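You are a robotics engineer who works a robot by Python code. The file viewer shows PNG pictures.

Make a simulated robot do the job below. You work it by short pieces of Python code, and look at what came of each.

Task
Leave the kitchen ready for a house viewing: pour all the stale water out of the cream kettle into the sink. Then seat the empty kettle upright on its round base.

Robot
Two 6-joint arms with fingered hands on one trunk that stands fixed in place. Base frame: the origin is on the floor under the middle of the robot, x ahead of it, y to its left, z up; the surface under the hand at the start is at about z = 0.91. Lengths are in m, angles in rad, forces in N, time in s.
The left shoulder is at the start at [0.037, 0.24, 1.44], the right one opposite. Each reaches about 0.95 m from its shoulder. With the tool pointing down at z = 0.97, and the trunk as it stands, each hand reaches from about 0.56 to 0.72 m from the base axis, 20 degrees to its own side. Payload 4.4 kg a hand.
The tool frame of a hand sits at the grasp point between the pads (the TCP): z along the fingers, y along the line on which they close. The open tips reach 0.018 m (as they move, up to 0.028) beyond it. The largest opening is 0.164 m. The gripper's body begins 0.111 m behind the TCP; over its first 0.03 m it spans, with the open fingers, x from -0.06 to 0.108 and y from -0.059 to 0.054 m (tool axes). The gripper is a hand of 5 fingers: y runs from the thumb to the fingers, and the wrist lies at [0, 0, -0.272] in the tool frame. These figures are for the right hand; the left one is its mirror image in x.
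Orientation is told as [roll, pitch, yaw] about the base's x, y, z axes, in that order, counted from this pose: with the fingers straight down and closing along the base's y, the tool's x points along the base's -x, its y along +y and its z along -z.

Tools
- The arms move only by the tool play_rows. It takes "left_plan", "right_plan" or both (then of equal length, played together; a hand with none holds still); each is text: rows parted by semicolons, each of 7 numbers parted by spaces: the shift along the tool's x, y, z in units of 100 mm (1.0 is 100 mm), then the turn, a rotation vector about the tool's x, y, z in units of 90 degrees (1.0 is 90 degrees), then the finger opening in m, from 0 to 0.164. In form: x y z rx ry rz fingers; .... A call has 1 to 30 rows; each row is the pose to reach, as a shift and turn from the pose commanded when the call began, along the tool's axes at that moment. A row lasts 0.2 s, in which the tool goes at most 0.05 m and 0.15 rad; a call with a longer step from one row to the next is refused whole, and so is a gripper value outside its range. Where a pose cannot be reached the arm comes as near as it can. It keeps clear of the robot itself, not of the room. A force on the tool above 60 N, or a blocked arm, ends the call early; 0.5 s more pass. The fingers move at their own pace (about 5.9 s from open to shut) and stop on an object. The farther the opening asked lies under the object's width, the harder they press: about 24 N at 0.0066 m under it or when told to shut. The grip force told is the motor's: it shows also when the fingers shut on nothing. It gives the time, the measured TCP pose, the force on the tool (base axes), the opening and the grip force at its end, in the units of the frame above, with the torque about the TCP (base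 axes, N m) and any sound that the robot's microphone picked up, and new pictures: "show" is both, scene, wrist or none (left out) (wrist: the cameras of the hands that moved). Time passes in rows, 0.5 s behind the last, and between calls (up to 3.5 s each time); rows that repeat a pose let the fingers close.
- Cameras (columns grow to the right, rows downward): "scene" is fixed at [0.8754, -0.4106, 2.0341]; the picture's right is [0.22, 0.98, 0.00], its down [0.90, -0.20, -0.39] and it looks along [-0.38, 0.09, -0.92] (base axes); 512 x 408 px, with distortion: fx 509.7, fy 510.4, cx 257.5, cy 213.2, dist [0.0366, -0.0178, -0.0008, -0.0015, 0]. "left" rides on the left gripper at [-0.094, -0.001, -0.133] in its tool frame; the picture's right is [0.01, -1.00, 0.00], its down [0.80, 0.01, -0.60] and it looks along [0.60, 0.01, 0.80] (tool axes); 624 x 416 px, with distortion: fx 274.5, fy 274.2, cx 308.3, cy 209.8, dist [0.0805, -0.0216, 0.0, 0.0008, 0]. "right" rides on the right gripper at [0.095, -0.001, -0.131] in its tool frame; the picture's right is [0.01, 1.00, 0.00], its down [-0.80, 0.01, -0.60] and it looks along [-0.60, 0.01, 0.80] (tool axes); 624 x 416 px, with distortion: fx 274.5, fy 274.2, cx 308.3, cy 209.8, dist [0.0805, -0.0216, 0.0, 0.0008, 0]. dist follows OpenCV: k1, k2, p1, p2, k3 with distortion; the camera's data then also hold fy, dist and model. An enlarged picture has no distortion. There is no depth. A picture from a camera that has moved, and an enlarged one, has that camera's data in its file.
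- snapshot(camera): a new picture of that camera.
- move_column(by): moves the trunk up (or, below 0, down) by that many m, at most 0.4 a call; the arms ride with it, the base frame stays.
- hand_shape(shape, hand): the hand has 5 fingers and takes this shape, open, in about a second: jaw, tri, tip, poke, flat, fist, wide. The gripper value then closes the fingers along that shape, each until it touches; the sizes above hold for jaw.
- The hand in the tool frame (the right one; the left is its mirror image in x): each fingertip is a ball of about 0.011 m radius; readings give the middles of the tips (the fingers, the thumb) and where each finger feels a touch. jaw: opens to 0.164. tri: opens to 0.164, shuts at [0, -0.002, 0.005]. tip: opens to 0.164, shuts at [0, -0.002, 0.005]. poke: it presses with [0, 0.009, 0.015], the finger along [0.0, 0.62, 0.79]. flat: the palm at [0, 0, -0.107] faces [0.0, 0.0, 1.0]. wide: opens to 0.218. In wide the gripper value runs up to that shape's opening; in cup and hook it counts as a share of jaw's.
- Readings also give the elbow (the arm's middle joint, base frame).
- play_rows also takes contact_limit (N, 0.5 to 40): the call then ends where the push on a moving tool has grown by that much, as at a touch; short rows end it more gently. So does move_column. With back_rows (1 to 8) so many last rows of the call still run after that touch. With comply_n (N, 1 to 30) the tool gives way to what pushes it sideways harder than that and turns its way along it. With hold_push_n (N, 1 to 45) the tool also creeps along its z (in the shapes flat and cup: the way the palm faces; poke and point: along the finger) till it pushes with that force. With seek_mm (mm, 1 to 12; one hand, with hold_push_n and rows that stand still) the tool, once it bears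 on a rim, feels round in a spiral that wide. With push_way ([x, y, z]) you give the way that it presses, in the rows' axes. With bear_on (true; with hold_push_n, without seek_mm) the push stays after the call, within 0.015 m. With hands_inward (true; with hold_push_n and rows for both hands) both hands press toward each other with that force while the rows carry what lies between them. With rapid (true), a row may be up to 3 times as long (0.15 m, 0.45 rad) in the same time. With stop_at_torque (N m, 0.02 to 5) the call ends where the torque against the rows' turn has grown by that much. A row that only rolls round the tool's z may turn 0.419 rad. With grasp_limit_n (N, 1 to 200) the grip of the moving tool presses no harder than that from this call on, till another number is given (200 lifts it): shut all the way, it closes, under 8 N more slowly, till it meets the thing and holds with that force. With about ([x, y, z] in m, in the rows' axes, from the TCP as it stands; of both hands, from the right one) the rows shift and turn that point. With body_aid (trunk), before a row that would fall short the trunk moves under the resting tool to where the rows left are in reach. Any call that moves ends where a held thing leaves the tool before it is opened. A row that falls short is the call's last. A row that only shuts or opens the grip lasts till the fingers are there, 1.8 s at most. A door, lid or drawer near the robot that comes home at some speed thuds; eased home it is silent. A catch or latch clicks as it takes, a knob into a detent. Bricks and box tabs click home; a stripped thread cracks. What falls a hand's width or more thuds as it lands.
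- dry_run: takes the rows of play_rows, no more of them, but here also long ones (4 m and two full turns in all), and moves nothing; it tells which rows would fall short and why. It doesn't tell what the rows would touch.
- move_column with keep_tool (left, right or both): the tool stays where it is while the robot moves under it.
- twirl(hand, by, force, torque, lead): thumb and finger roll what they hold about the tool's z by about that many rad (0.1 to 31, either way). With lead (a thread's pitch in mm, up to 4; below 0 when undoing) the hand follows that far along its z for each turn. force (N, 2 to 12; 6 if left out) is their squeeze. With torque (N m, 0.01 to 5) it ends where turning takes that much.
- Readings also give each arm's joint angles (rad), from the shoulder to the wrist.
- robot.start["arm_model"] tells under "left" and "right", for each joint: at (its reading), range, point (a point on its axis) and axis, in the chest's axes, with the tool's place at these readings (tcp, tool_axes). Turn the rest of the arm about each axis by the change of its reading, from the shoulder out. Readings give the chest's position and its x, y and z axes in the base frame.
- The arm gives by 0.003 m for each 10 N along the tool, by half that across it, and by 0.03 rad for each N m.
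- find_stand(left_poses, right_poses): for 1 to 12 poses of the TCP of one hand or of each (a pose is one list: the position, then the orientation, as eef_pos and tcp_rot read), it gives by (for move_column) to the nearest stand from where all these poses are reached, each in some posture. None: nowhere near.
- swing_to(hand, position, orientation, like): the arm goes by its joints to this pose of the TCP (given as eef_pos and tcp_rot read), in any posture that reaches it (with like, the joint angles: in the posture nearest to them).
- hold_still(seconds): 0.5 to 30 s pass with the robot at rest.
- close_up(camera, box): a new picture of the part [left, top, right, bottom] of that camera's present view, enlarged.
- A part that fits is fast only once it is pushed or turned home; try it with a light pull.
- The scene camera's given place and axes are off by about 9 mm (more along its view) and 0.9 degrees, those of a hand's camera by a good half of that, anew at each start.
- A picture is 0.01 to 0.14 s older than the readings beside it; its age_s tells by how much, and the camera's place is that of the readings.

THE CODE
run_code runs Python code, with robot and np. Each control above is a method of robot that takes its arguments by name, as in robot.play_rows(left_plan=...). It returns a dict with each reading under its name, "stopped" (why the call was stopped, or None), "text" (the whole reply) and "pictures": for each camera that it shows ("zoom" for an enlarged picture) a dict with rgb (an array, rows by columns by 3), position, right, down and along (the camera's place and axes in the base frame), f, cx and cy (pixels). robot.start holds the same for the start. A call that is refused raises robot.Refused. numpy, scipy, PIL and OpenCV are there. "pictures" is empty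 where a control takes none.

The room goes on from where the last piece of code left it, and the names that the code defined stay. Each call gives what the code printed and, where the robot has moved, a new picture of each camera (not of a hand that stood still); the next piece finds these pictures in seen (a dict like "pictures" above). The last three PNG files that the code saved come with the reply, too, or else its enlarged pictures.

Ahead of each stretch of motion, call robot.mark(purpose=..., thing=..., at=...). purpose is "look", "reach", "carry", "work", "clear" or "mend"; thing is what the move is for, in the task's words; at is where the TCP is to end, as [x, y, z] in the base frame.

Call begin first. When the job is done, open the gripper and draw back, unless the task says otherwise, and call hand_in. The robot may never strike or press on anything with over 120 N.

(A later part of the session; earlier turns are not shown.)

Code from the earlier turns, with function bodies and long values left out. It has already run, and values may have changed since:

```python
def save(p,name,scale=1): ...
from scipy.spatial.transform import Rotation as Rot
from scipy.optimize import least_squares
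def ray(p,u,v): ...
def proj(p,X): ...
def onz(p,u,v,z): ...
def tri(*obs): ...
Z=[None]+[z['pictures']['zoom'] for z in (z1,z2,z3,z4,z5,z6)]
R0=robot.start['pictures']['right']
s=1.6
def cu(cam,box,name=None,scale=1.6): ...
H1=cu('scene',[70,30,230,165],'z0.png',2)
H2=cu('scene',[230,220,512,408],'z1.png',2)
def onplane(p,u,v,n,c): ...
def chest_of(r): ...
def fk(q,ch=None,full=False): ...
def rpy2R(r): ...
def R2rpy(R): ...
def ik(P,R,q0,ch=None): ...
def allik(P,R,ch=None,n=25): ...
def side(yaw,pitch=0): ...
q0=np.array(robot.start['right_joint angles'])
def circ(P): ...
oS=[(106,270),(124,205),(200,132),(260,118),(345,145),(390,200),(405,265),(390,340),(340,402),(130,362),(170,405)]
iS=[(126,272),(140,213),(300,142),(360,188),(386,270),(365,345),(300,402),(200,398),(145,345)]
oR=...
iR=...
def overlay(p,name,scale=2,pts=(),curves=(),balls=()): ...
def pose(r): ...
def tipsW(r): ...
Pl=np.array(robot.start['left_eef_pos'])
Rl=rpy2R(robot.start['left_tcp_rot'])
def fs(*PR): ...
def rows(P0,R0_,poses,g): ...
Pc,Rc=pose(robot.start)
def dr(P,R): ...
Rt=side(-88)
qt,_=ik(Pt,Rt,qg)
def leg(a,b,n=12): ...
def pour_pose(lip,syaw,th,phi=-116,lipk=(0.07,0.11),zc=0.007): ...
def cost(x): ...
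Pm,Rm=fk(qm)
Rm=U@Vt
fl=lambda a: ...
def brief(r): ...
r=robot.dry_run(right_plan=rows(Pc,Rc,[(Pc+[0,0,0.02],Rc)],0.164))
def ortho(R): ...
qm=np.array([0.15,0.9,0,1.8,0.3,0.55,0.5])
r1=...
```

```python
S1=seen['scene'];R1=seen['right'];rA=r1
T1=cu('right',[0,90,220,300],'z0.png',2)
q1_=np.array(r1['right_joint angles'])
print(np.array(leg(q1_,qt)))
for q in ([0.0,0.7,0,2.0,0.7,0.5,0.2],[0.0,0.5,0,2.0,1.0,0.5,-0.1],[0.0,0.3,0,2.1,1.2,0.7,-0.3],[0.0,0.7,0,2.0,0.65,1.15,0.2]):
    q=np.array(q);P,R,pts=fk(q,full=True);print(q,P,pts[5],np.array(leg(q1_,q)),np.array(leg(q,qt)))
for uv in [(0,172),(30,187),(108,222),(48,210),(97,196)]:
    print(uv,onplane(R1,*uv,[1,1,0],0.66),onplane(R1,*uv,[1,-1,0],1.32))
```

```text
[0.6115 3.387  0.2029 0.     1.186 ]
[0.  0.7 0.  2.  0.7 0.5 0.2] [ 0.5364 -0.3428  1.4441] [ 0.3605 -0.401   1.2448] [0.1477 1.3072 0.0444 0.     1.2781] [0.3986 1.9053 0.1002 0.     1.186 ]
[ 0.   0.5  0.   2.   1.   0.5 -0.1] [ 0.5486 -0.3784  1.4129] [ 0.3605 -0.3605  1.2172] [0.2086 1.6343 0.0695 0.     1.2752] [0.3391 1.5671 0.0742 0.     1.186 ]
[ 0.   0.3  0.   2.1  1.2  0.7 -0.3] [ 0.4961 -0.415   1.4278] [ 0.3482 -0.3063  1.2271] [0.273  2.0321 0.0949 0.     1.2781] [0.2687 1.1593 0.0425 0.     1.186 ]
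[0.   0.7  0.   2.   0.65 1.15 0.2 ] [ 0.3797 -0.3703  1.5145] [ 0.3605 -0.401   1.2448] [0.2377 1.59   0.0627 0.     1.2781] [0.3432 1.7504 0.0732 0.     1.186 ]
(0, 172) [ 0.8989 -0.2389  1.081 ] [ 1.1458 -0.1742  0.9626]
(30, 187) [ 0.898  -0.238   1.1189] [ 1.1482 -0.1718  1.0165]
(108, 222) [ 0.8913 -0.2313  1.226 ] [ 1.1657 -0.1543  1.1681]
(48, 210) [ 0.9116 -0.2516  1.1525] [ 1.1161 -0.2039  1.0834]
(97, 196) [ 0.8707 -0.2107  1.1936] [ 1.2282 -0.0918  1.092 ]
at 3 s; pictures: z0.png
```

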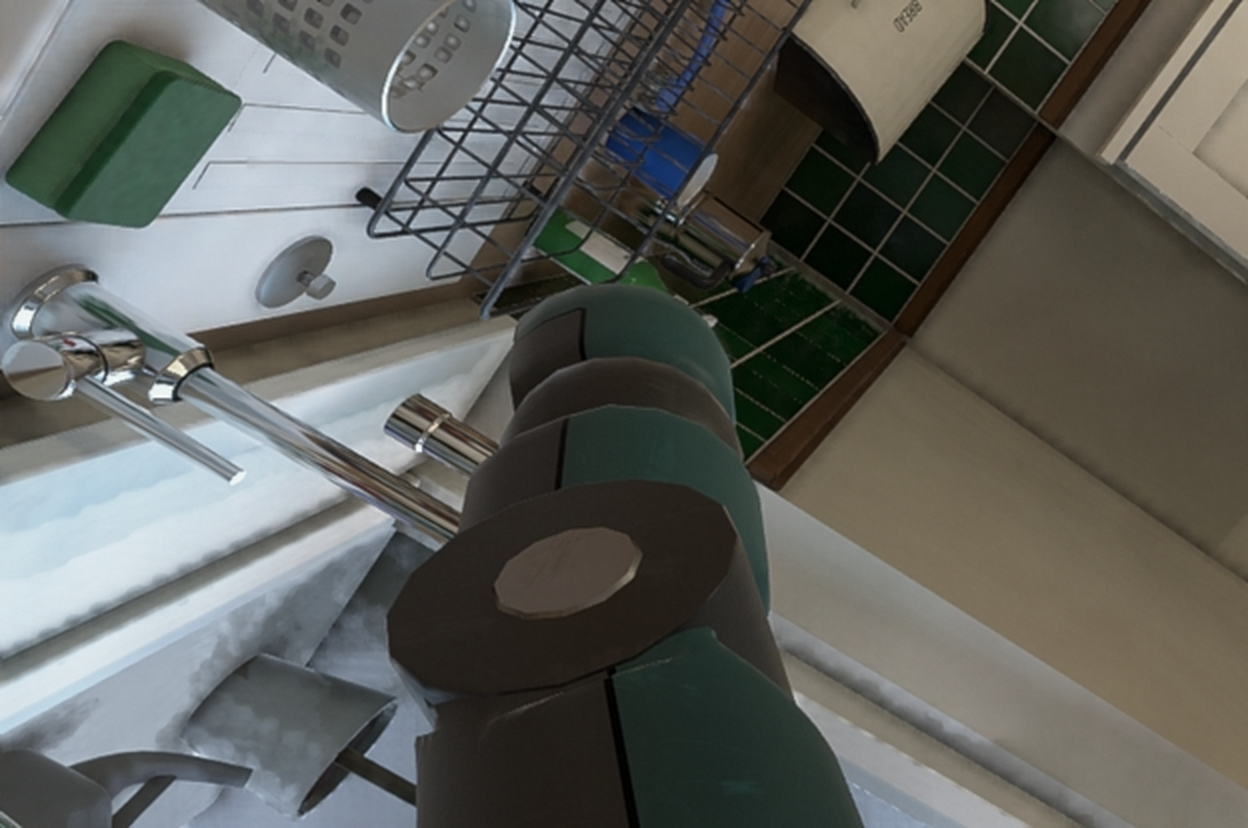

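```python
print('tap base',onz(T1,50/2,300/2,0.915))
Pt=np.array([0.348,-0.500,1.27]);qt,_=ik(Pt,Rt,qt)
done=None
for q in (qt,[0.0,0.3,0,2.1,1.2,0.7,-0.3],[0.0,0.5,0,2.0,1.0,0.5,-0.1],[0.0,0.7,0,2.0,0.7,0.5,0.2],[0.2,0.7,0,2.0,0.7,0.5,0.2]):
    q=np.array(q);P,R=fk(q);print(q,P,np.array(leg(q1_,q)))
    try:
        r2=robot.swing_to(hand='right',position=fl(P),orientation=fl(R2rpy(ortho(R))),like=fl(q));brief(r2);done=q;break
    except robot.Refused as e: print('refused',e)
```

```text
tap base [ 1.2106 -0.1467  0.915 ]
[ 0.054  -0.0531  0.      2.2255  1.5411  1.5246 -0.7053] [ 0.348 -0.5    1.27 ] [0.6184 3.4211 0.2121 0.     1.206 ]
refused it found no way there; nothing moved
[ 0.   0.3  0.   2.1  1.2  0.7 -0.3] [ 0.4961 -0.415   1.4278] [0.273  2.0321 0.0949 0.     1.2781]
refused it found no way there; nothing moved
[ 0.   0.5  0.   2.   1.   0.5 -0.1] [ 0.5486 -0.3784  1.4129] [0.2086 1.6343 0.0695 0.     1.2752]
refused it found no way there; nothing moved
[0.  0.7 0.  2.  0.7 0.5 0.2] [ 0.5364 -0.3428  1.4441] [0.1477 1.3072 0.0444 0.     1.2781]
refused it found no way there; nothing moved
[0.2 0.7 0.  2.  0.7 0.5 0.2] [ 0.5341 -0.3123  1.5428] [0.1866 1.3159 0.0309 0.     1.2781]
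refused it found no way there; nothing moved
at 3 s; pictures: scene
```

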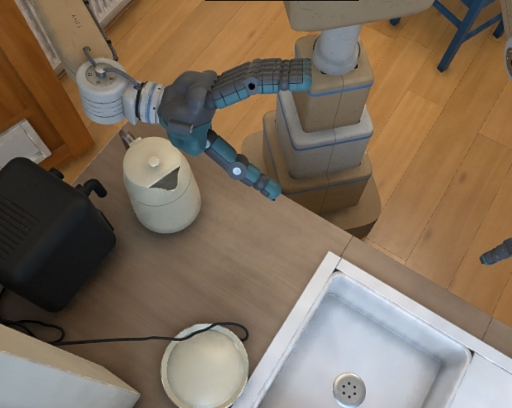

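```python
Pc,Rc=pose(r1)
from scipy.interpolate import CubicSpline
qmid=np.array([0.0,0.7,0,2.0,0.7,0.55,0.2])
sp=CubicSpline([0,0.5,1],np.array([q1_,qmid,qt]))
for out in (0,0.004,0.01):
    path=[]
    for t in np.linspace(0,1,31)[1:]:
        P,R=fk(sp(t));path.append((P+np.array([0,-out,0])*np.exp(-((t-0.15)/0.08)**2),ortho(R)))
    print(out,robot.dry_run(right_plan=rows(Pc,Rc,path,0.164))['text'])
print(fk(q1_)[0],Pc)
```

```text
0 every row is in reach
right fingertips at the last pose, as now bent (base frame): [[0.256, -0.511, 1.312], [0.257, -0.511, 1.283], [0.257, -0.511, 1.255], [0.257, -0.511, 1.226], [0.445, -0.501, 1.27]]
0.004 every row is in reach
right fingertips at the last pose, as now bent (base frame): [[0.256, -0.511, 1.312], [0.257, -0.511, 1.283], [0.257, -0.511, 1.255], [0.257, -0.511, 1.226], [0.445, -0.501, 1.27]]
0.01 every row is in reach
right fingertips at the last pose, as now bent (base frame): [[0.256, -0.511, 1.312], [0.257, -0.511, 1.283], [0.257, -0.511, 1.255], [0.257, -0.511, 1.226], [0.445, -0.501, 1.27]]
[ 0.4788 -0.2792  1.3858] [ 0.4863 -0.2815  1.3812]
at 3 s; pictures: scene
```

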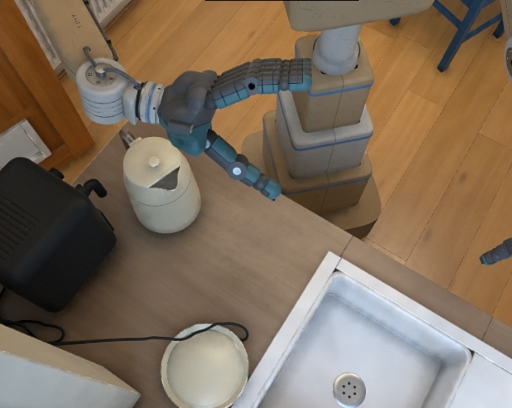

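```python
off=Pc-fk(q1_)[0]
Pt=np.array([0.345,-0.500,1.25]);qt,_=ik(Pt,Rt,qt);sp=CubicSpline([0,0.5,1],np.array([q1_,qmid,qt]))
path=[]
for t in np.linspace(0,1,29)[1:]:
    P,R=fk(sp(t));path.append((P+off*(1-t)**2,ortho(R)))
def steps(P0,R0_,path):
    A=[(P0,R0_)]+list(path)
    return max(np.linalg.norm(A[i+1][0]-A[i][0]) for i in range(len(path))),max(Rot.from_matrix(A[i][1].T@A[i+1][1]).magnitude() for i in range(len(path)))
print(steps(Pc,Rc,path));t_=robot.dry_run(right_plan=rows(Pc,Rc,path,0.164))['text'];print(t_)
CMD=[Pc,Rc]
def play(path,g,**kw):
    global CMD
    r=robot.play_rows(right_plan=rows(CMD[0],CMD[1],path,g),**kw)
    CMD=[np.array(path[-1][0]),path[-1][1]] if r['stopped'] is None else list(pose(r))
    return r
if t_.startswith('every'):
    r2=play(path[:12],0.164);brief(r2)
    if r2['stopped'] is None and r2['right_joint angles'][1]<1.15:
        r2=play(path[12:],0.164);brief(r2)
        r3=robot.hand_shape(shape='wide',hand='right');print(r3['text'])
```

```text
(np.float64(0.04293098091936276), 0.17580995896693605)
every row is in reach
right fingertips at the last pose, as now bent (base frame): [[0.253, -0.511, 1.292], [0.254, -0.511, 1.263], [0.254, -0.511, 1.235], [0.254, -0.511, 1.206], [0.442, -0.501, 1.25]]
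stopped None t 6.4
  right_eef_pos [0.5386, -0.3349, 1.447]
  right_tcp_rot [2.345, -0.048, -1.111]
  right_ft_force [0.3, -0.8, -0.6]
  right_wrist_torque [-0.01, -0.02, 0.02]
  right_finger_gap 0.164
  right_grip_force 0.2
  right_shape jaw
  right_fingertips [[0.0434, 0.0934, 0.0074], [0.014, 0.0929, 0.0069], [-0.0137, 0.0934, 0.0072], [-0.0432, 0.0929, 0.0072], [-0.0004, -0.0963, 0.0041]]
  right_joint angles [-0.007, 0.826, 0.0, 1.99, 0.592, 0.531, 0.305]
  right_elbow [0.0481, -0.5024, 1.192]
  chest position [0.0097, -0.0013, 1.4305]
Traceback (most recent call last):
  File "code20", line 20, in <module>
    r2=play(path[12:],0.164);brief(r2)
  File "code20", line 14, in play
    r=robot.play_rows(right_plan=rows(CMD[0],CMD[1],path,g),**kw)
Refused: row 13 steps farther than a row can; nothing moved
at 6 s; pictures: scene, right
```

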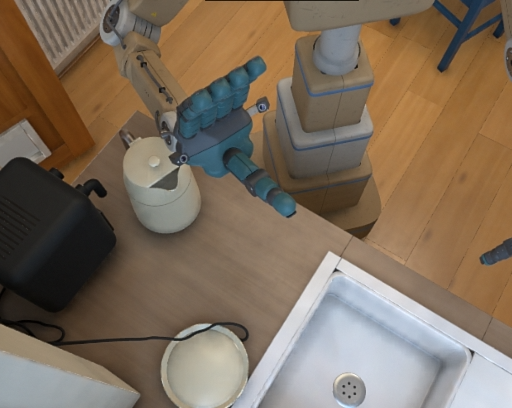

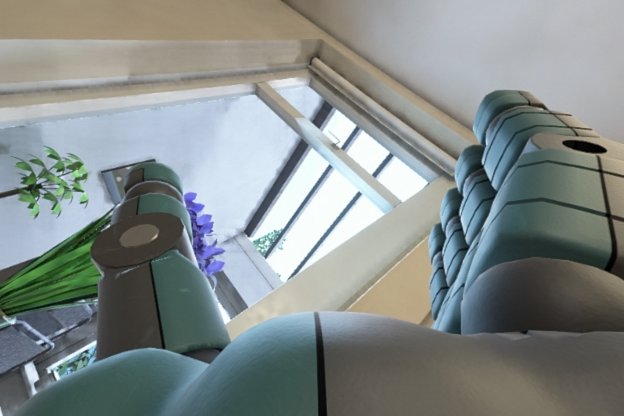

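```python
rB=r2;S2=seen['scene']
HB=cu('scene',[100,105,200,185],'z0.png',1.6);HB2=cu('scene',[130,40,330,230])
path=[]
for u in np.linspace(0,1,21)[1:]:
    t=12/28+(16/28)*(0.55*u+0.45*np.sin(u*np.pi/2));P,R=fk(sp(t));path.append((P+off*(1-t)**2,ortho(R)))
print(steps(*CMD,path));t_=robot.dry_run(right_plan=rows(*CMD,path,0.164))['text'];print(t_)
if t_.startswith('every'):
    r2=play(path,0.164);brief(r2)
    r3=robot.hand_shape(shape='wide',hand='right');print(r3['text'])
```

```text
(np.float64(0.02407724946675933), 0.11084540382264758)
every row is in reach
right fingertips at the last pose, as now bent (base frame): [[0.253, -0.511, 1.292], [0.254, -0.511, 1.263], [0.254, -0.511, 1.235], [0.254, -0.511, 1.206], [0.442, -0.501, 1.25]]
stopped None t 11.5
  right_eef_pos [0.3465, -0.5, 1.2491]
  right_tcp_rot [-2.426, 1.565, -0.816]
  right_ft_force [1.6, -0.9, 0.7]
  right_wrist_torque [0.03, 0.01, 0.0]
  right_finger_gap 0.164
  right_grip_force 0.0
  right_shape jaw
  right_fingertips [[0.0434, 0.0934, 0.0074], [0.014, 0.0929, 0.0069], [-0.0137, 0.0934, 0.0072], [-0.0432, 0.0929, 0.0072], [-0.0004, -0.0963, 0.0041]]
  right_joint angles [-0.007, -0.079, 0.0, 2.222, 1.531, 1.487, -0.635]
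  right_elbow [0.0498, -0.214, 1.0794]
  chest position [0.009, 0.0, 1.4316]
time_s: 12.4
left_eef_pos: [0.654, 0.2429, 1.0074]
left_tcp_rot: [0.002, 0.001, 0.0]
left_ft_force: [0.0, 0.2, 0.4]
left_wrist_torque: [-0.03, 0.03, 0.0]
left_finger_gap: 0.164
left_grip_force: 0.0
left_shape: jaw
left_fingertips: [[-0.0432, 0.0935, 0.0065], [-0.0143, 0.0936, 0.0057], [0.0149, 0.0933, 0.0062], [0.0433, 0.0929, 0.0058], [-0.0002, -0.0974, 0.0031]]
left_joint angles: [0.862, 0.22, 0.0, 0.977, 0.253, -1.81, 1.696]
left_elbow: [0.3244, 0.2727, 1.2351]
right_eef_pos: [0.3465, -0.5, 1.2491]
right_tcp_rot: [-2.459, 1.566, -0.848]
right_ft_force: [0.4, -0.3, 0.6]
right_wrist_torque: [0.0, 0.01, -0.04]
right_finger_gap: 0.2129
right_grip_force: 0.0
right_shape: wide
right_fingertips: [[0.0432, 0.12, -0.01], [0.0143, 0.1206, -0.0097], [-0.0134, 0.1211, -0.0102], [-0.0427, 0.1203, -0.0105], [0.0003, -0.1217, -0.0136]]
right_joint angles: [-0.007, -0.079, 0.0, 2.222, 1.531, 1.487, -0.635]
right_elbow: [0.0498, -0.214, 1.0794]
trunk travel left (down, up): [-0.685, 0.057]
chest position: [0.0089, 0.0, 1.4317]
chest axes: [[1.0, 0.0, -0.0065], [0.0, 1.0, 0.0], [0.0065, 0.0, 1.0]]
at 12 s; pictures: scene, right, z0.png
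```

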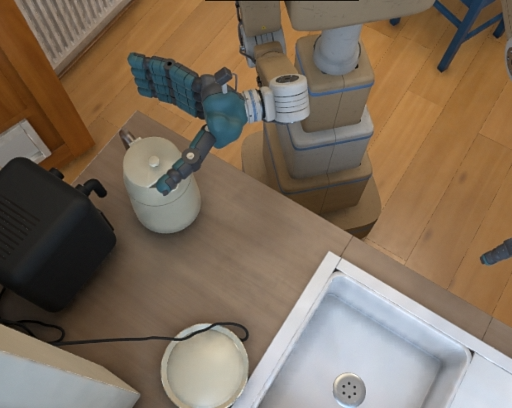

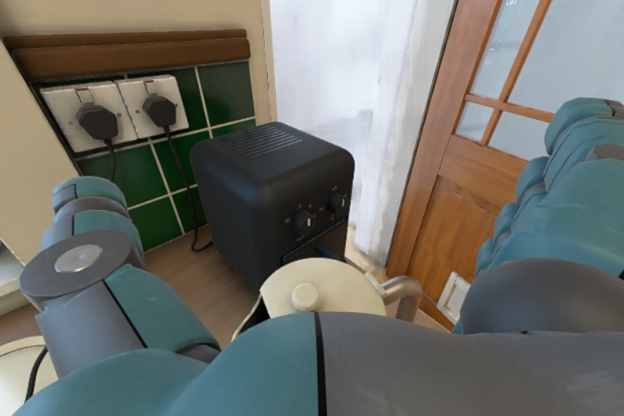

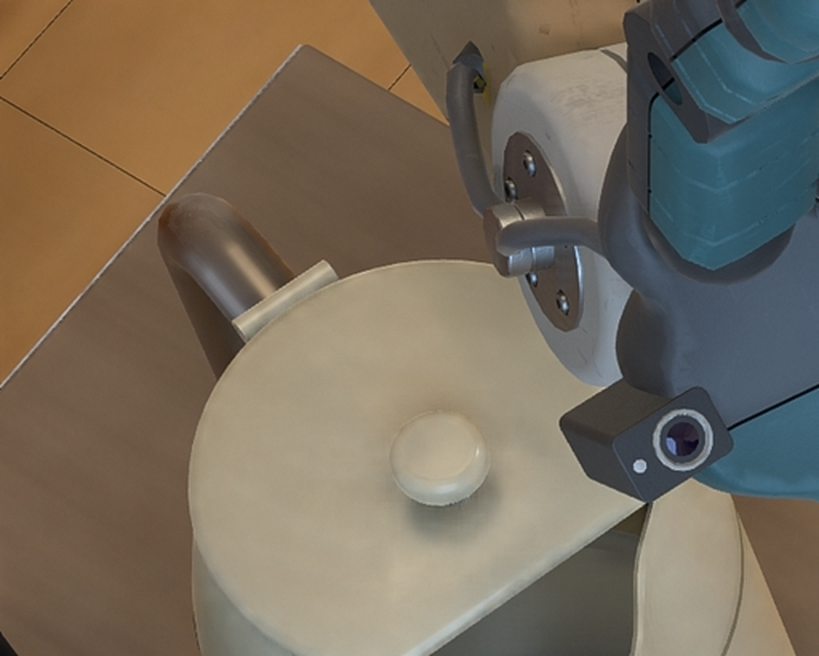

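```python
rC=r3;S3=seen['scene'];R3=seen['right']
K1=cu('right',[225,230,435,350],'z0.png',2)
K2=cu('right',[240,160,390,260],'z1.png',1.6)
K3=cu('scene',[115,40,275,205],'z2.png',2)
```

```text
at 12 s; pictures: z0.png, z1.png, z2.png
```

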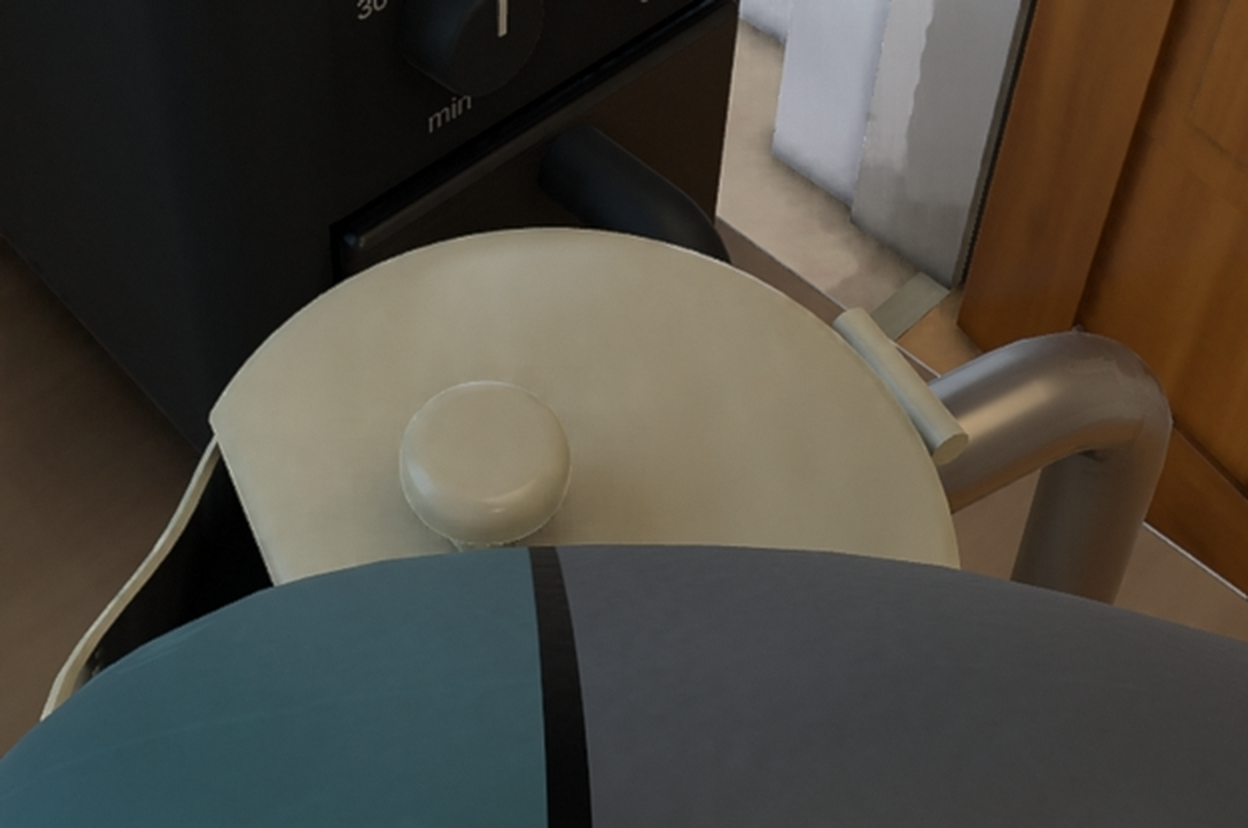

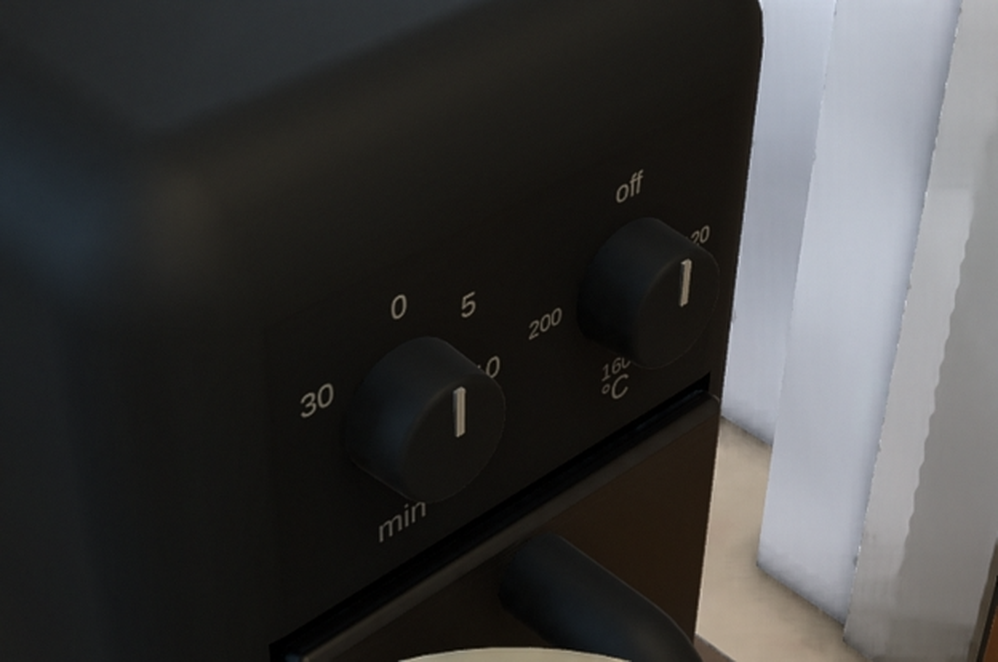

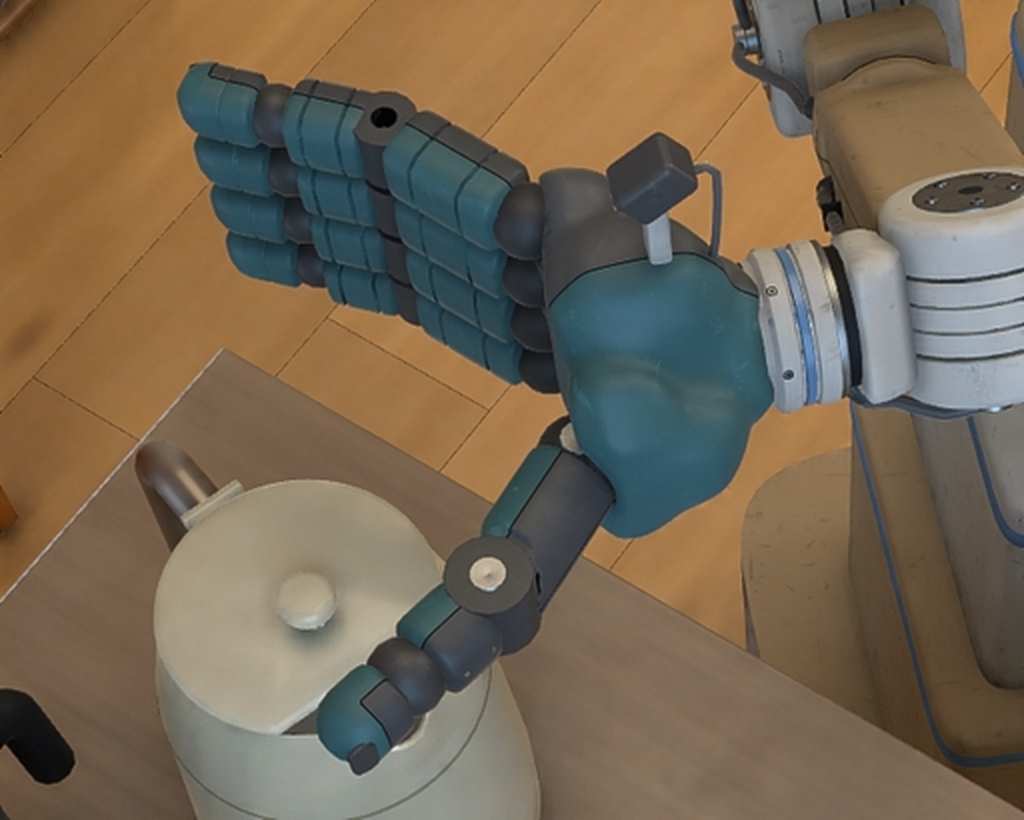

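```python
A0=cu('scene',[300,350,400,408])
def corr(p,d):
    B=ortho(np.stack([p['right'],p['down'],p['along']],1));B2=B@Rot.from_rotvec(d[3:]).as_matrix()
    q=dict(p);q['position']=np.array(p['position'])+B@d[:3];q['right'],q['down'],q['along']=B2.T;return q
isS=lambda p:abs(p['position'][2]-2.034)<.01
def U(p,u,v,sc): return (p,(u+.5)/sc-.5,(v+.5)/sc-.5)
PT={'knob':[U(Z[6],558,555,s),U(Z[5],492,358,s),U(K1,485,462,2)],
 'lidL':[U(Z[1],208,239,1),U(Z[5],402,540,s),U(K1,211,422,2)],
 'lidR':[U(Z[1],298,178,1),U(Z[5],720,377,s)],
 'h1':[U(Z[6],292,385,s),U(K1,847,322,2)],'h2':[U(Z[6],413,306,s),U(K1,952,447,2)],
 'm1':[U(R0,311,148,2),U(K2,461,412,s)],'m2':[U(R0,160,21,2),U(K2,686,283,s)],'zero':[U(R0,281,184,2),U(K2,399,307,s)],
 'drain':[U(H2,434,690,2),U(R0,829,450,2)],'gap':[U(H2,57,793,2),U(Z[4],637,566,s)],
 'pil':[U(Z[3],394,373,1),U(Z[4],106,388,s)],'cordroot':[U(Z[2],380,176,1),U(Z[4],717,265,s)]}
names=list(PT)
known=[(tipsW(rC)[0],U(K3,212,101,2),.003),(tipsW(rC)[4],U(K3,355,720,2),.003),(tipsW(robot.start)[3],U(H1,842,735,2),.003),(tipsW(robot.start)[4],U(H1,160,726,2),.003),(Pl+Rl@np.array(robot.start['left_fingertips'][4]),U(H2,940,213,2),.003)]
def wristaxis(r):
    P,R=pose(r);q=np.array(r['right_joint angles']);q2=q.copy();q2[5]+=.01
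    a=Rot.from_matrix(fk(q2)[1]@np.linalg.inv(fk(q)[1])).as_rotvec();return P-0.272*R[:,2],a/np.linalg.norm(a)
WA=wristaxis(rC);print(WA)
CIRC={'bo':[U(Z[2],*p,1) for p in oS]+[U(Z[4],*p,s) for p in oR],'bi':[U(Z[2],*p,1) for p in iS]+[U(Z[4],*p,s) for p in iR if p[1]<400],
 'lid':[U(Z[1],*p,1) for p in [(142,170),(152,205),(180,230),(298,170),(285,130),(255,107),(220,100),(160,130)]]+[U(K1,*p,2) for p in [(260,342),(380,263),(550,228),(720,258),(830,330),(920,440),(957,550)]]+[U(Z[5],*p,s) for p in [(185,210),(205,340),(270,455),(350,518),(745,250),(715,90)]]}
cn=list(CIRC)
def camc(p,x): return corr(p,x[:6] if isS(p) else x[6:12])
def perp(ob,X,x):
    o,d=ray(camc(ob[0],x),ob[1],ob[2]);return np.cross(X-o,d)
def resid(x):
    r=[x[:2]/.007,[x[2]/.012],x[3:6]/.011,x[6:9]/.004,x[9:12]/.007]
    for i,n in enumerate(names):
        X=x[13+3*i:16+3*i]
        for ob in PT[n]: r.append(perp(ob,X,x)/(.002 if n=='cordroot' else .0008))
        if n in('pil',): r.append([(X[2]-.908)/.004])
    for X,ob,sg in known: r.append(perp(ob,X,x)/sg)
    r.append(perp(U(K3,968,191,2),WA[0]+WA[1]*x[12],x)/.002)
    k=13+3*len(names)
    for j,n in enumerate(cn):
        c=x[k+4*j:k+4*j+4]
        r.append([(np.linalg.norm(onz(camc(p,x),u,v,c[2])-c[:3])-c[3])/.001 for p,u,v in CIRC[n]])
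    P,R=pose(rB);B=np.array([[0.01,1,0],[-.8,.01,-.6],[-.6,.01,.8]]).T
    r.append(perp(U(HB,683,440,s),P+R@(np.array([0.095,-0.001,-0.131])+B@x[6:9]),x)/.005)
    return np.concatenate([np.ravel(a) for a in r])
x0=np.r_[np.zeros(12),0.0,np.concatenate([tri(*PT[n])[0] for n in names]),[.73,-.485,.93,.091],[.73,-.485,.92,.08],[.34,-.505,1.117,.058]]
o=least_squares(resid,x0,loss='soft_l1');XC=o.x;sd=np.sqrt(np.diag(np.linalg.inv(o.jac.T@o.jac)))
print('cost',o.cost,len(o.fun));print(XC[:13]);print(sd[:13])
for i,n in enumerate(names): print(n,XC[13+3*i:16+3*i],sd[13+3*i:16+3*i])
k=13+3*len(names)
for j,n in enumerate(cn): print(n,XC[k+4*j:k+4*j+4],sd[k+4*j:k+4*j+4])
C=lambda p:camc(p,XC)
print('handle corner',tri((C(Z[6]),228/s,255/s),(C(K1),1108/2,395/2)))
print('spout',tri((C(Z[1]),280,247),(C(Z[5]),620/s,594/s)))
for z in (1.05,1.06,1.07): print('seam',z,circ([onz(C(Z[1]),*p,z) for p in [(155,255),(180,277),(222,290),(260,285),(295,264),(318,235),(327,200)]]))
for z in (0.91,0.92,0.93): print('bottom',z,circ([onz(C(Z[1]),*p,z) for p in [(190,335),(215,355),(255,365),(295,357),(330,333),(348,305),(354,275)]]))
P,R=pose(rC)
for n,uv,h in [('mcp',(525,222),.043),('pip',(384,117),.056),('dip',(275,113),.043),('tip',(212,101),.043),('th mcp',(570,437),.012),('th ip',(488,573),.016),('th dip',(406,678),0),('th tip',(355,720),0)]:
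    print(n,R.T@(onz(C(K3),uv[0]/2,uv[1]/2,P[2]+h)-P))
```

```text
(array([ 0.3356, -0.2282,  1.2481]), array([ 0.5997,  0.0219, -0.7999]))
cost 59.36764406015139 172
[ 0.0016 -0.0012 -0.0064 -0.0033 -0.0004 -0.0089 -0.003   0.0077 -0.0019  0.0009 -0.0084  0.0021 -0.0374]
[0.005  0.0053 0.0038 0.0054 0.0047 0.003  0.0014 0.0014 0.0018 0.0043 0.0032 0.0048 0.0025]
knob [ 0.3513 -0.5038  1.1421] [0.0011 0.0012 0.0018]
lidL [ 0.3961 -0.5257  1.1198] [0.0011 0.0012 0.0018]
lidR [ 0.3598 -0.4543  1.1197] [0.0013 0.0012 0.0021]
h1 [ 0.2924 -0.5501  1.1209] [0.0014 0.0017 0.0024]
h2 [ 0.2792 -0.5258  1.1203] [0.0015 0.0017 0.0026]
m1 [ 0.3553 -0.6561  1.0988] [0.0012 0.0028 0.0029]
m2 [ 0.306  -0.7045  1.0994] [0.0012 0.0034 0.003 ]
zero [ 0.3685 -0.6673  1.1171] [0.0012 0.0029 0.0027]
drain [ 0.838  -0.1734  0.7564] [0.0031 0.0025 0.0054]
gap [ 0.8506 -0.4249  0.9139] [0.0029 0.0016 0.0035]
pil [ 0.759  -0.6293  0.9099] [0.0027 0.0018 0.003 ]
cordroot [ 0.6959 -0.4043  0.9119] [0.0028 0.0026 0.0045]
bo [ 0.7373 -0.4873  0.9304  0.0914] [0.0024 0.0014 0.0029 0.0005]
bi [ 0.7368 -0.4875  0.9251  0.0803] [0.0024 0.0014 0.0029 0.0005]
lid [ 0.3401 -0.5094  1.123   0.0575] [0.0011 0.0013 0.0017 0.0005]
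handle corner (array([ 0.2379, -0.5643,  1.0864]), [0.0, 0.0])
spout (array([ 0.4111, -0.4746,  1.1158]), [0.0014, 0.0014])
seam 1.05 [ 0.3342 -0.5107  0.0731  0.0004]
seam 1.06 [ 0.3397 -0.5097  0.0724  0.0004]
seam 1.07 [ 0.3452 -0.5086  0.0717  0.0004]
bottom 0.91 [ 0.3365 -0.5102  0.0802  0.0002]
bottom 0.92 [ 0.3412 -0.5093  0.0795  0.0002]
bottom 0.93 [ 0.346  -0.5085  0.0788  0.0002]
mcp [ 0.0435  0.0383 -0.1106]
pip [ 0.0565  0.0856 -0.0705]
dip [ 0.0434  0.1083 -0.0324]
tip [ 0.0434  0.1194 -0.0111]
th mcp [ 0.0123 -0.0334 -0.1086]
th ip [ 0.016  -0.0828 -0.069 ]
th dip [-0.0002 -0.1072 -0.033 ]
th tip [-0.0003 -0.1187 -0.0129]
at 12 s; pictures: 136_zoom.png
```

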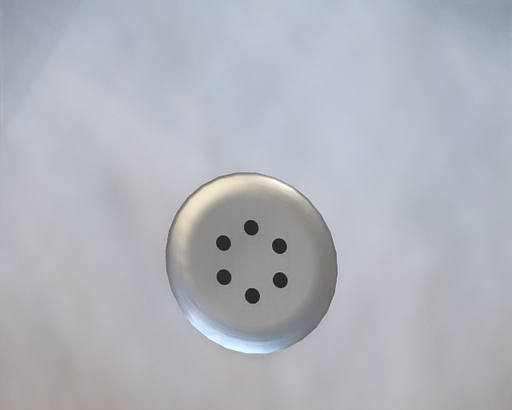

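```python
KC=np.array([0.340,-0.5095,0.91]);SY=27.3
Rg=side(-83);Pg=np.array([KC[0],KC[1],1.005])-0.012*Rg[:,2]
ease=lambda u:0.5-0.5*np.cos(np.pi*np.clip(u,0,1))
def slerp(A,B,u): return A@Rot.from_rotvec(Rot.from_matrix(A.T@B).as_rotvec()*u).as_matrix()
CMD=list(pose(rC));P0,R0_=CMD
path=[];g=[]
for u in np.linspace(0,1,13)[1:]:
    e=ease(u);w=ease((u-0.35)/0.65);P=P0+(Pg-P0)*np.array([e,w,e]);path.append((P,slerp(R0_,Rg,w)));g.append(0.213 if u<0.6 else 0.185)
q=qt
for P,R in path: q,e=ik(P,R,q);print(np.round(q[1],3),end=' ')
print(steps(*CMD,path));t_=robot.dry_run(right_plan=rows(*CMD,path,g))['text'];print(t_)
if t_.startswith('every'):
    robot.mark(purpose='reach',thing='cream kettle',at=fl(Pg))
    r4=play(path,g);brief(r4);print(Pg,Rot.from_matrix(pose(r4)[1]@Rg.T).as_rotvec())
    G1=cu('scene',[105,100,275,250],'z0.png',2)
```

```text
-0.075 -0.082 -0.091 -0.098 -0.102 -0.103 -0.103 -0.1 -0.096 -0.091 -0.089 -0.087 (np.float64(0.03160801636263503), 0.016211323359732344)
every row is in reach
right fingertips at the last pose, as now bent (base frame): [[0.219, -0.502, 1.048], [0.219, -0.502, 1.019], [0.219, -0.502, 0.991], [0.219, -0.502, 0.962], [0.459, -0.469, 1.006]]
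stopped None t 15.3
  right_eef_pos [0.339, -0.4963, 1.0061]
  right_tcp_rot [-1.076, 1.567, 0.613]
  right_ft_force [0.4, 0.3, -0.6]
  right_wrist_torque [-0.03, 0.01, 0.04]
  right_finger_gap 0.1551
  right_grip_force 0.0
  right_shape wide
  right_fingertips [[0.0427, 0.0963, 0.0031], [0.014, 0.0951, 0.0025], [-0.0137, 0.0956, 0.0031], [-0.0432, 0.0956, 0.0026], [0.0003, -0.09, 0.0046]]
  right_touch [None, None, None, None, [-0.002, -0.0699, -0.0122]]
  right_joint angles [-0.199, -0.098, 0.0, 1.632, 1.457, 1.389, 0.14]
  right_elbow [-0.0165, -0.208, 1.0807]
  chest position [0.0081, -0.0005, 1.432]
[ 0.3385 -0.4976  1.005 ] [ 0.0022 -0.0031 -0.004 ]
at 15 s; pictures: scene, right, z0.png
```

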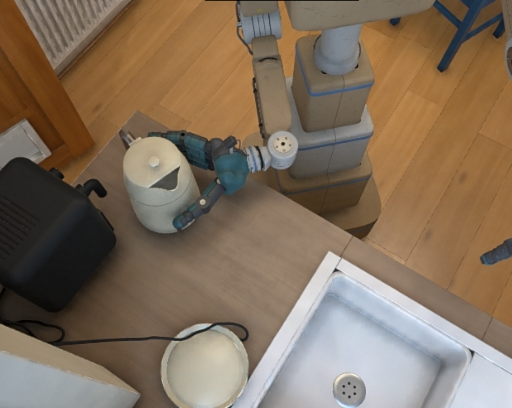

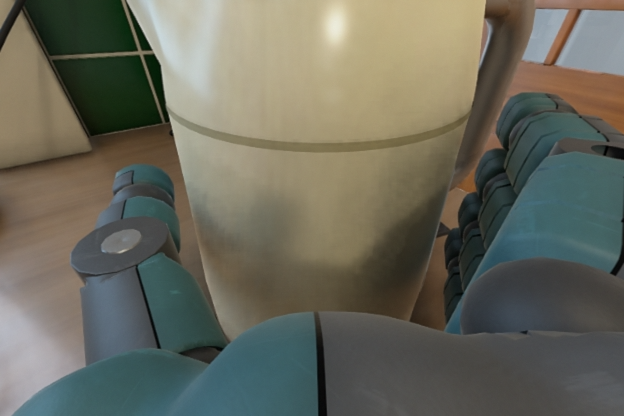

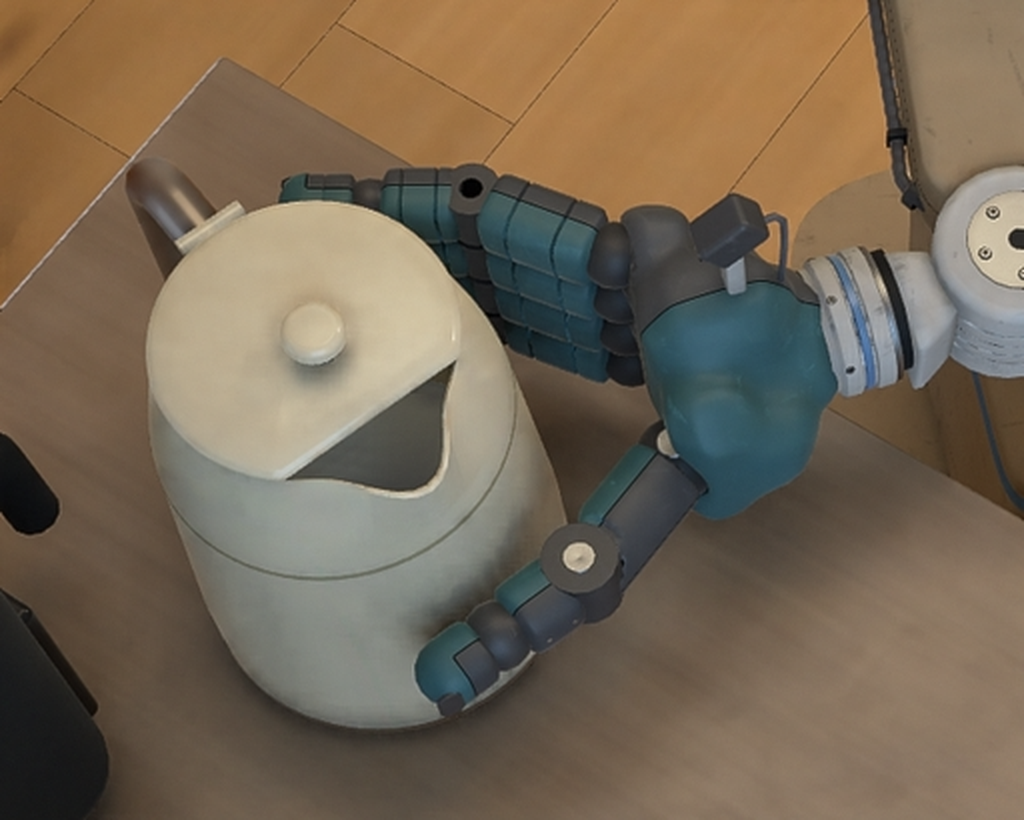

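```python
def ring(c,r,R=np.eye(3),n=60): return np.array([np.array(c)+R@np.array([r*np.cos(t),r*np.sin(t),0]) for t in np.linspace(0,2*np.pi,n)])
def kcurves(c,R=np.eye(3)): return [ring(c+R@[0,0,h],r,R) for h,r in [(0.01,.0795),(0.095,.0753),(0.15,.0724),(0.213,.0575)]]
R4=seen['right'];S4=seen['scene']
overlay(C(R4),'z0.png',2,curves=kcurves(KC),balls=[(t,.011) for t in tipsW(r4)])
print('knob now',onz(C(G1),314/2,333/2,1.1421))
```

```text
knob now [ 0.3517 -0.5034  1.1421]
at 15 s; pictures: z0.png
```

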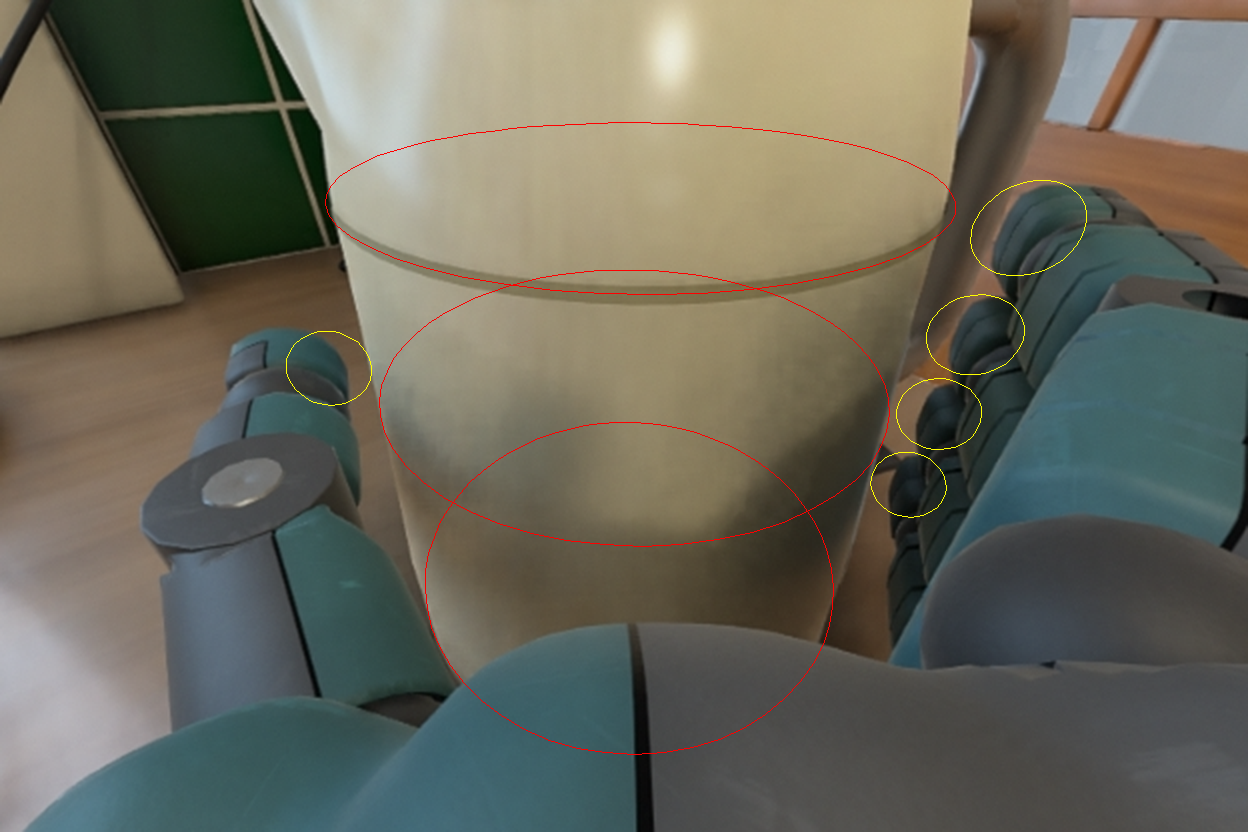

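```python
r5=play([(Pg,Rg)],0.10);brief(r5)
```

```text
stopped None t 18.0
  right_eef_pos [0.3383, -0.4951, 1.0053]
  right_tcp_rot [1.15, 1.561, 2.836]
  right_ft_force [-1.8, 2.0, 0.1]
  right_mean force [-2.15, 0.24, 0.18]
  right_wrist_torque [-0.02, 0.33, -0.1]
  right_finger_gap 0.1449
  right_grip_force 23.7
  right_shape wide
  right_fingertips [[0.0425, 0.0789, 0.0073], [0.0142, 0.0789, 0.0078], [-0.0139, 0.0794, 0.0072], [-0.0428, 0.0802, 0.0068], [-0.0005, -0.0896, 0.0043]]
  right_touch [None, [0.0139, 0.0688, 0.0097], [-0.0152, 0.0704, 0.0088], [-0.0434, 0.0722, 0.0093], [-0.0012, -0.0732, -0.0118]]
  right_joint angles [-0.197, -0.098, 0.0, 1.632, 1.459, 1.393, 0.127]
  right_elbow [-0.0192, -0.2066, 1.0815]
  chest position [0.008, -0.0002, 1.432]
at 18 s; pictures: scene, right
```

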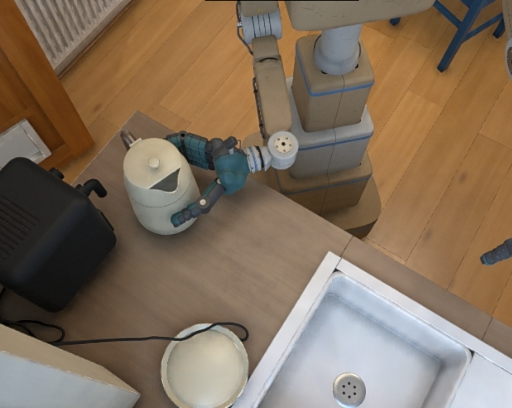

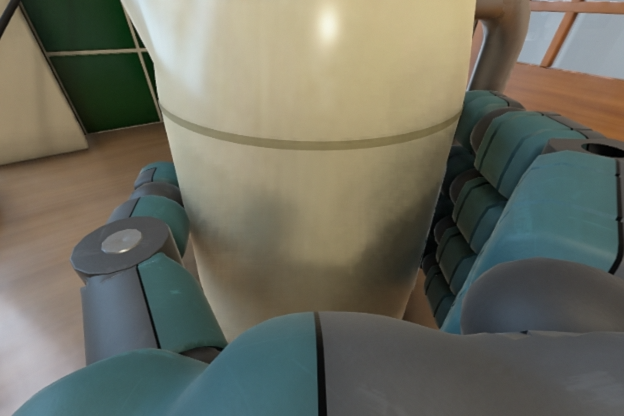

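```python
R5=seen['right']
PL=Pg+np.array([0.004,0,0.05])
path=[(Pg+(PL-Pg)*ease(u),Rg) for u in np.linspace(0,1,7)[1:]]+[(PL,Rg)]*2
t_=robot.dry_run(right_plan=rows(*CMD,path,0.1))['text'];print(t_)
robot.mark(purpose='carry',thing='cream kettle',at=[0.75,-0.28,1.085])
r6=play(path,0.10);brief(r6)
```

```text
every row is in reach
right fingertips at the last pose, as now bent (base frame): [[0.265, -0.514, 1.098], [0.265, -0.514, 1.069], [0.265, -0.514, 1.041], [0.264, -0.514, 1.012], [0.432, -0.491, 1.056]]
stopped None t 20.1
  right_eef_pos [0.3433, -0.4968, 1.0601]
  right_tcp_rot [1.374, 1.569, 3.065]
  right_ft_force [1.2, 1.4, 2.4]
  right_mean force [1.43, 1.81, -0.7]
  right_wrist_torque [0.01, 0.29, -0.01]
  right_finger_gap 0.1224
  right_grip_force 24.2
  right_shape wide
  right_fingertips [[0.0429, 0.064, 0.0085], [0.0139, 0.0639, 0.008], [-0.0133, 0.0637, 0.0076], [-0.0425, 0.0636, 0.0078], [0.0009, -0.0722, 0.0066]]
  right_touch [None, None, [-0.0142, 0.0543, 0.012], [-0.0425, 0.0565, 0.0106], [-0.0014, -0.0626, 0.0108]]
  right_joint angles [-0.209, -0.113, 0.0, 1.805, 1.473, 1.363, -0.03]
  right_elbow [-0.0205, -0.2022, 1.0809]
  chest position [0.0086, 0.0003, 1.4311]
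at 20 s; pictures: scene, right
```

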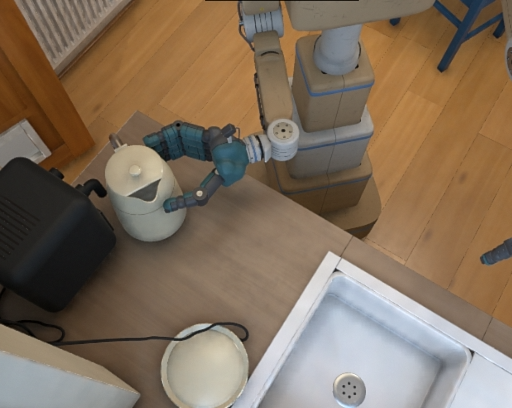

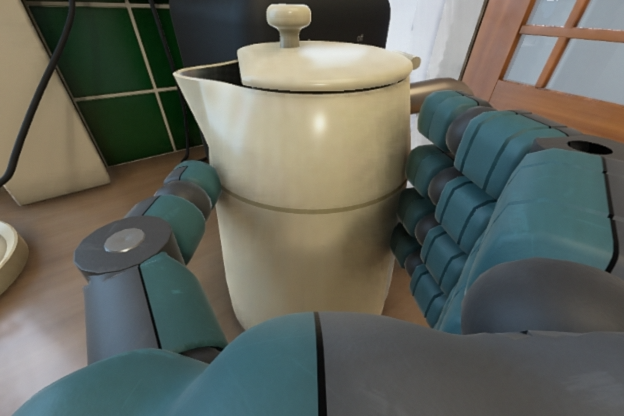

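```python
R6=seen['right'];S6=seen['scene']
G2=cu('scene',[65,110,235,255],'z0.png',2)
G3=cu('right',[150,0,470,215],'z1.png',2)
print(r6['text'])
```

```text
time_s: 20.1
left_eef_pos: [0.6539, 0.2432, 1.0075]
left_tcp_rot: [0.002, 0.001, 0.0]
left_ft_force: [1.0, 0.9, 0.0]
left_mean force: [0.12, -0.07, -0.03]
left_wrist_torque: [0.0, 0.01, -0.02]
left_finger_gap: 0.164
left_grip_force: 0.0
left_shape: jaw
left_fingertips: [[-0.0432, 0.0935, 0.0065], [-0.0143, 0.0936, 0.0057], [0.0149, 0.0933, 0.0062], [0.0433, 0.0929, 0.0058], [-0.0002, -0.0974, 0.0031]]
left_joint angles: [0.86, 0.22, 0.0, 0.977, 0.253, -1.81, 1.696]
left_elbow: [0.3248, 0.2757, 1.2354]
right_eef_pos: [0.3433, -0.4968, 1.0601]
right_tcp_rot: [1.374, 1.569, 3.065]
right_ft_force: [1.2, 1.4, 2.4]
right_mean force: [1.43, 1.81, -0.7]
right_wrist_torque: [0.01, 0.29, -0.01]
right_finger_gap: 0.1224
right_grip_force: 24.2
right_shape: wide
right_fingertips: [[0.0429, 0.064, 0.0085], [0.0139, 0.0639, 0.008], [-0.0133, 0.0637, 0.0076], [-0.0425, 0.0636, 0.0078], [0.0009, -0.0722, 0.0066]]
right_touch: [-, -, [-0.0142, 0.0543, 0.012], [-0.0425, 0.0565, 0.0106], [-0.0014, -0.0626, 0.0108]]
right_joint angles: [-0.209, -0.113, 0.0, 1.805, 1.473, 1.363, -0.03]
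right_elbow: [-0.0205, -0.2022, 1.0809]
right joints allow a turn about the tool's z of: [2.967, -2.967]
trunk travel left (down, up): [-0.685, 0.057]
chest position: [0.0086, 0.0003, 1.4311]
chest axes: [[1.0, 0.0, -0.0064], [0.0, 1.0, -0.0003], [0.0064, 0.0003, 1.0]]
at 20 s; pictures: z0.png, z1.png
```

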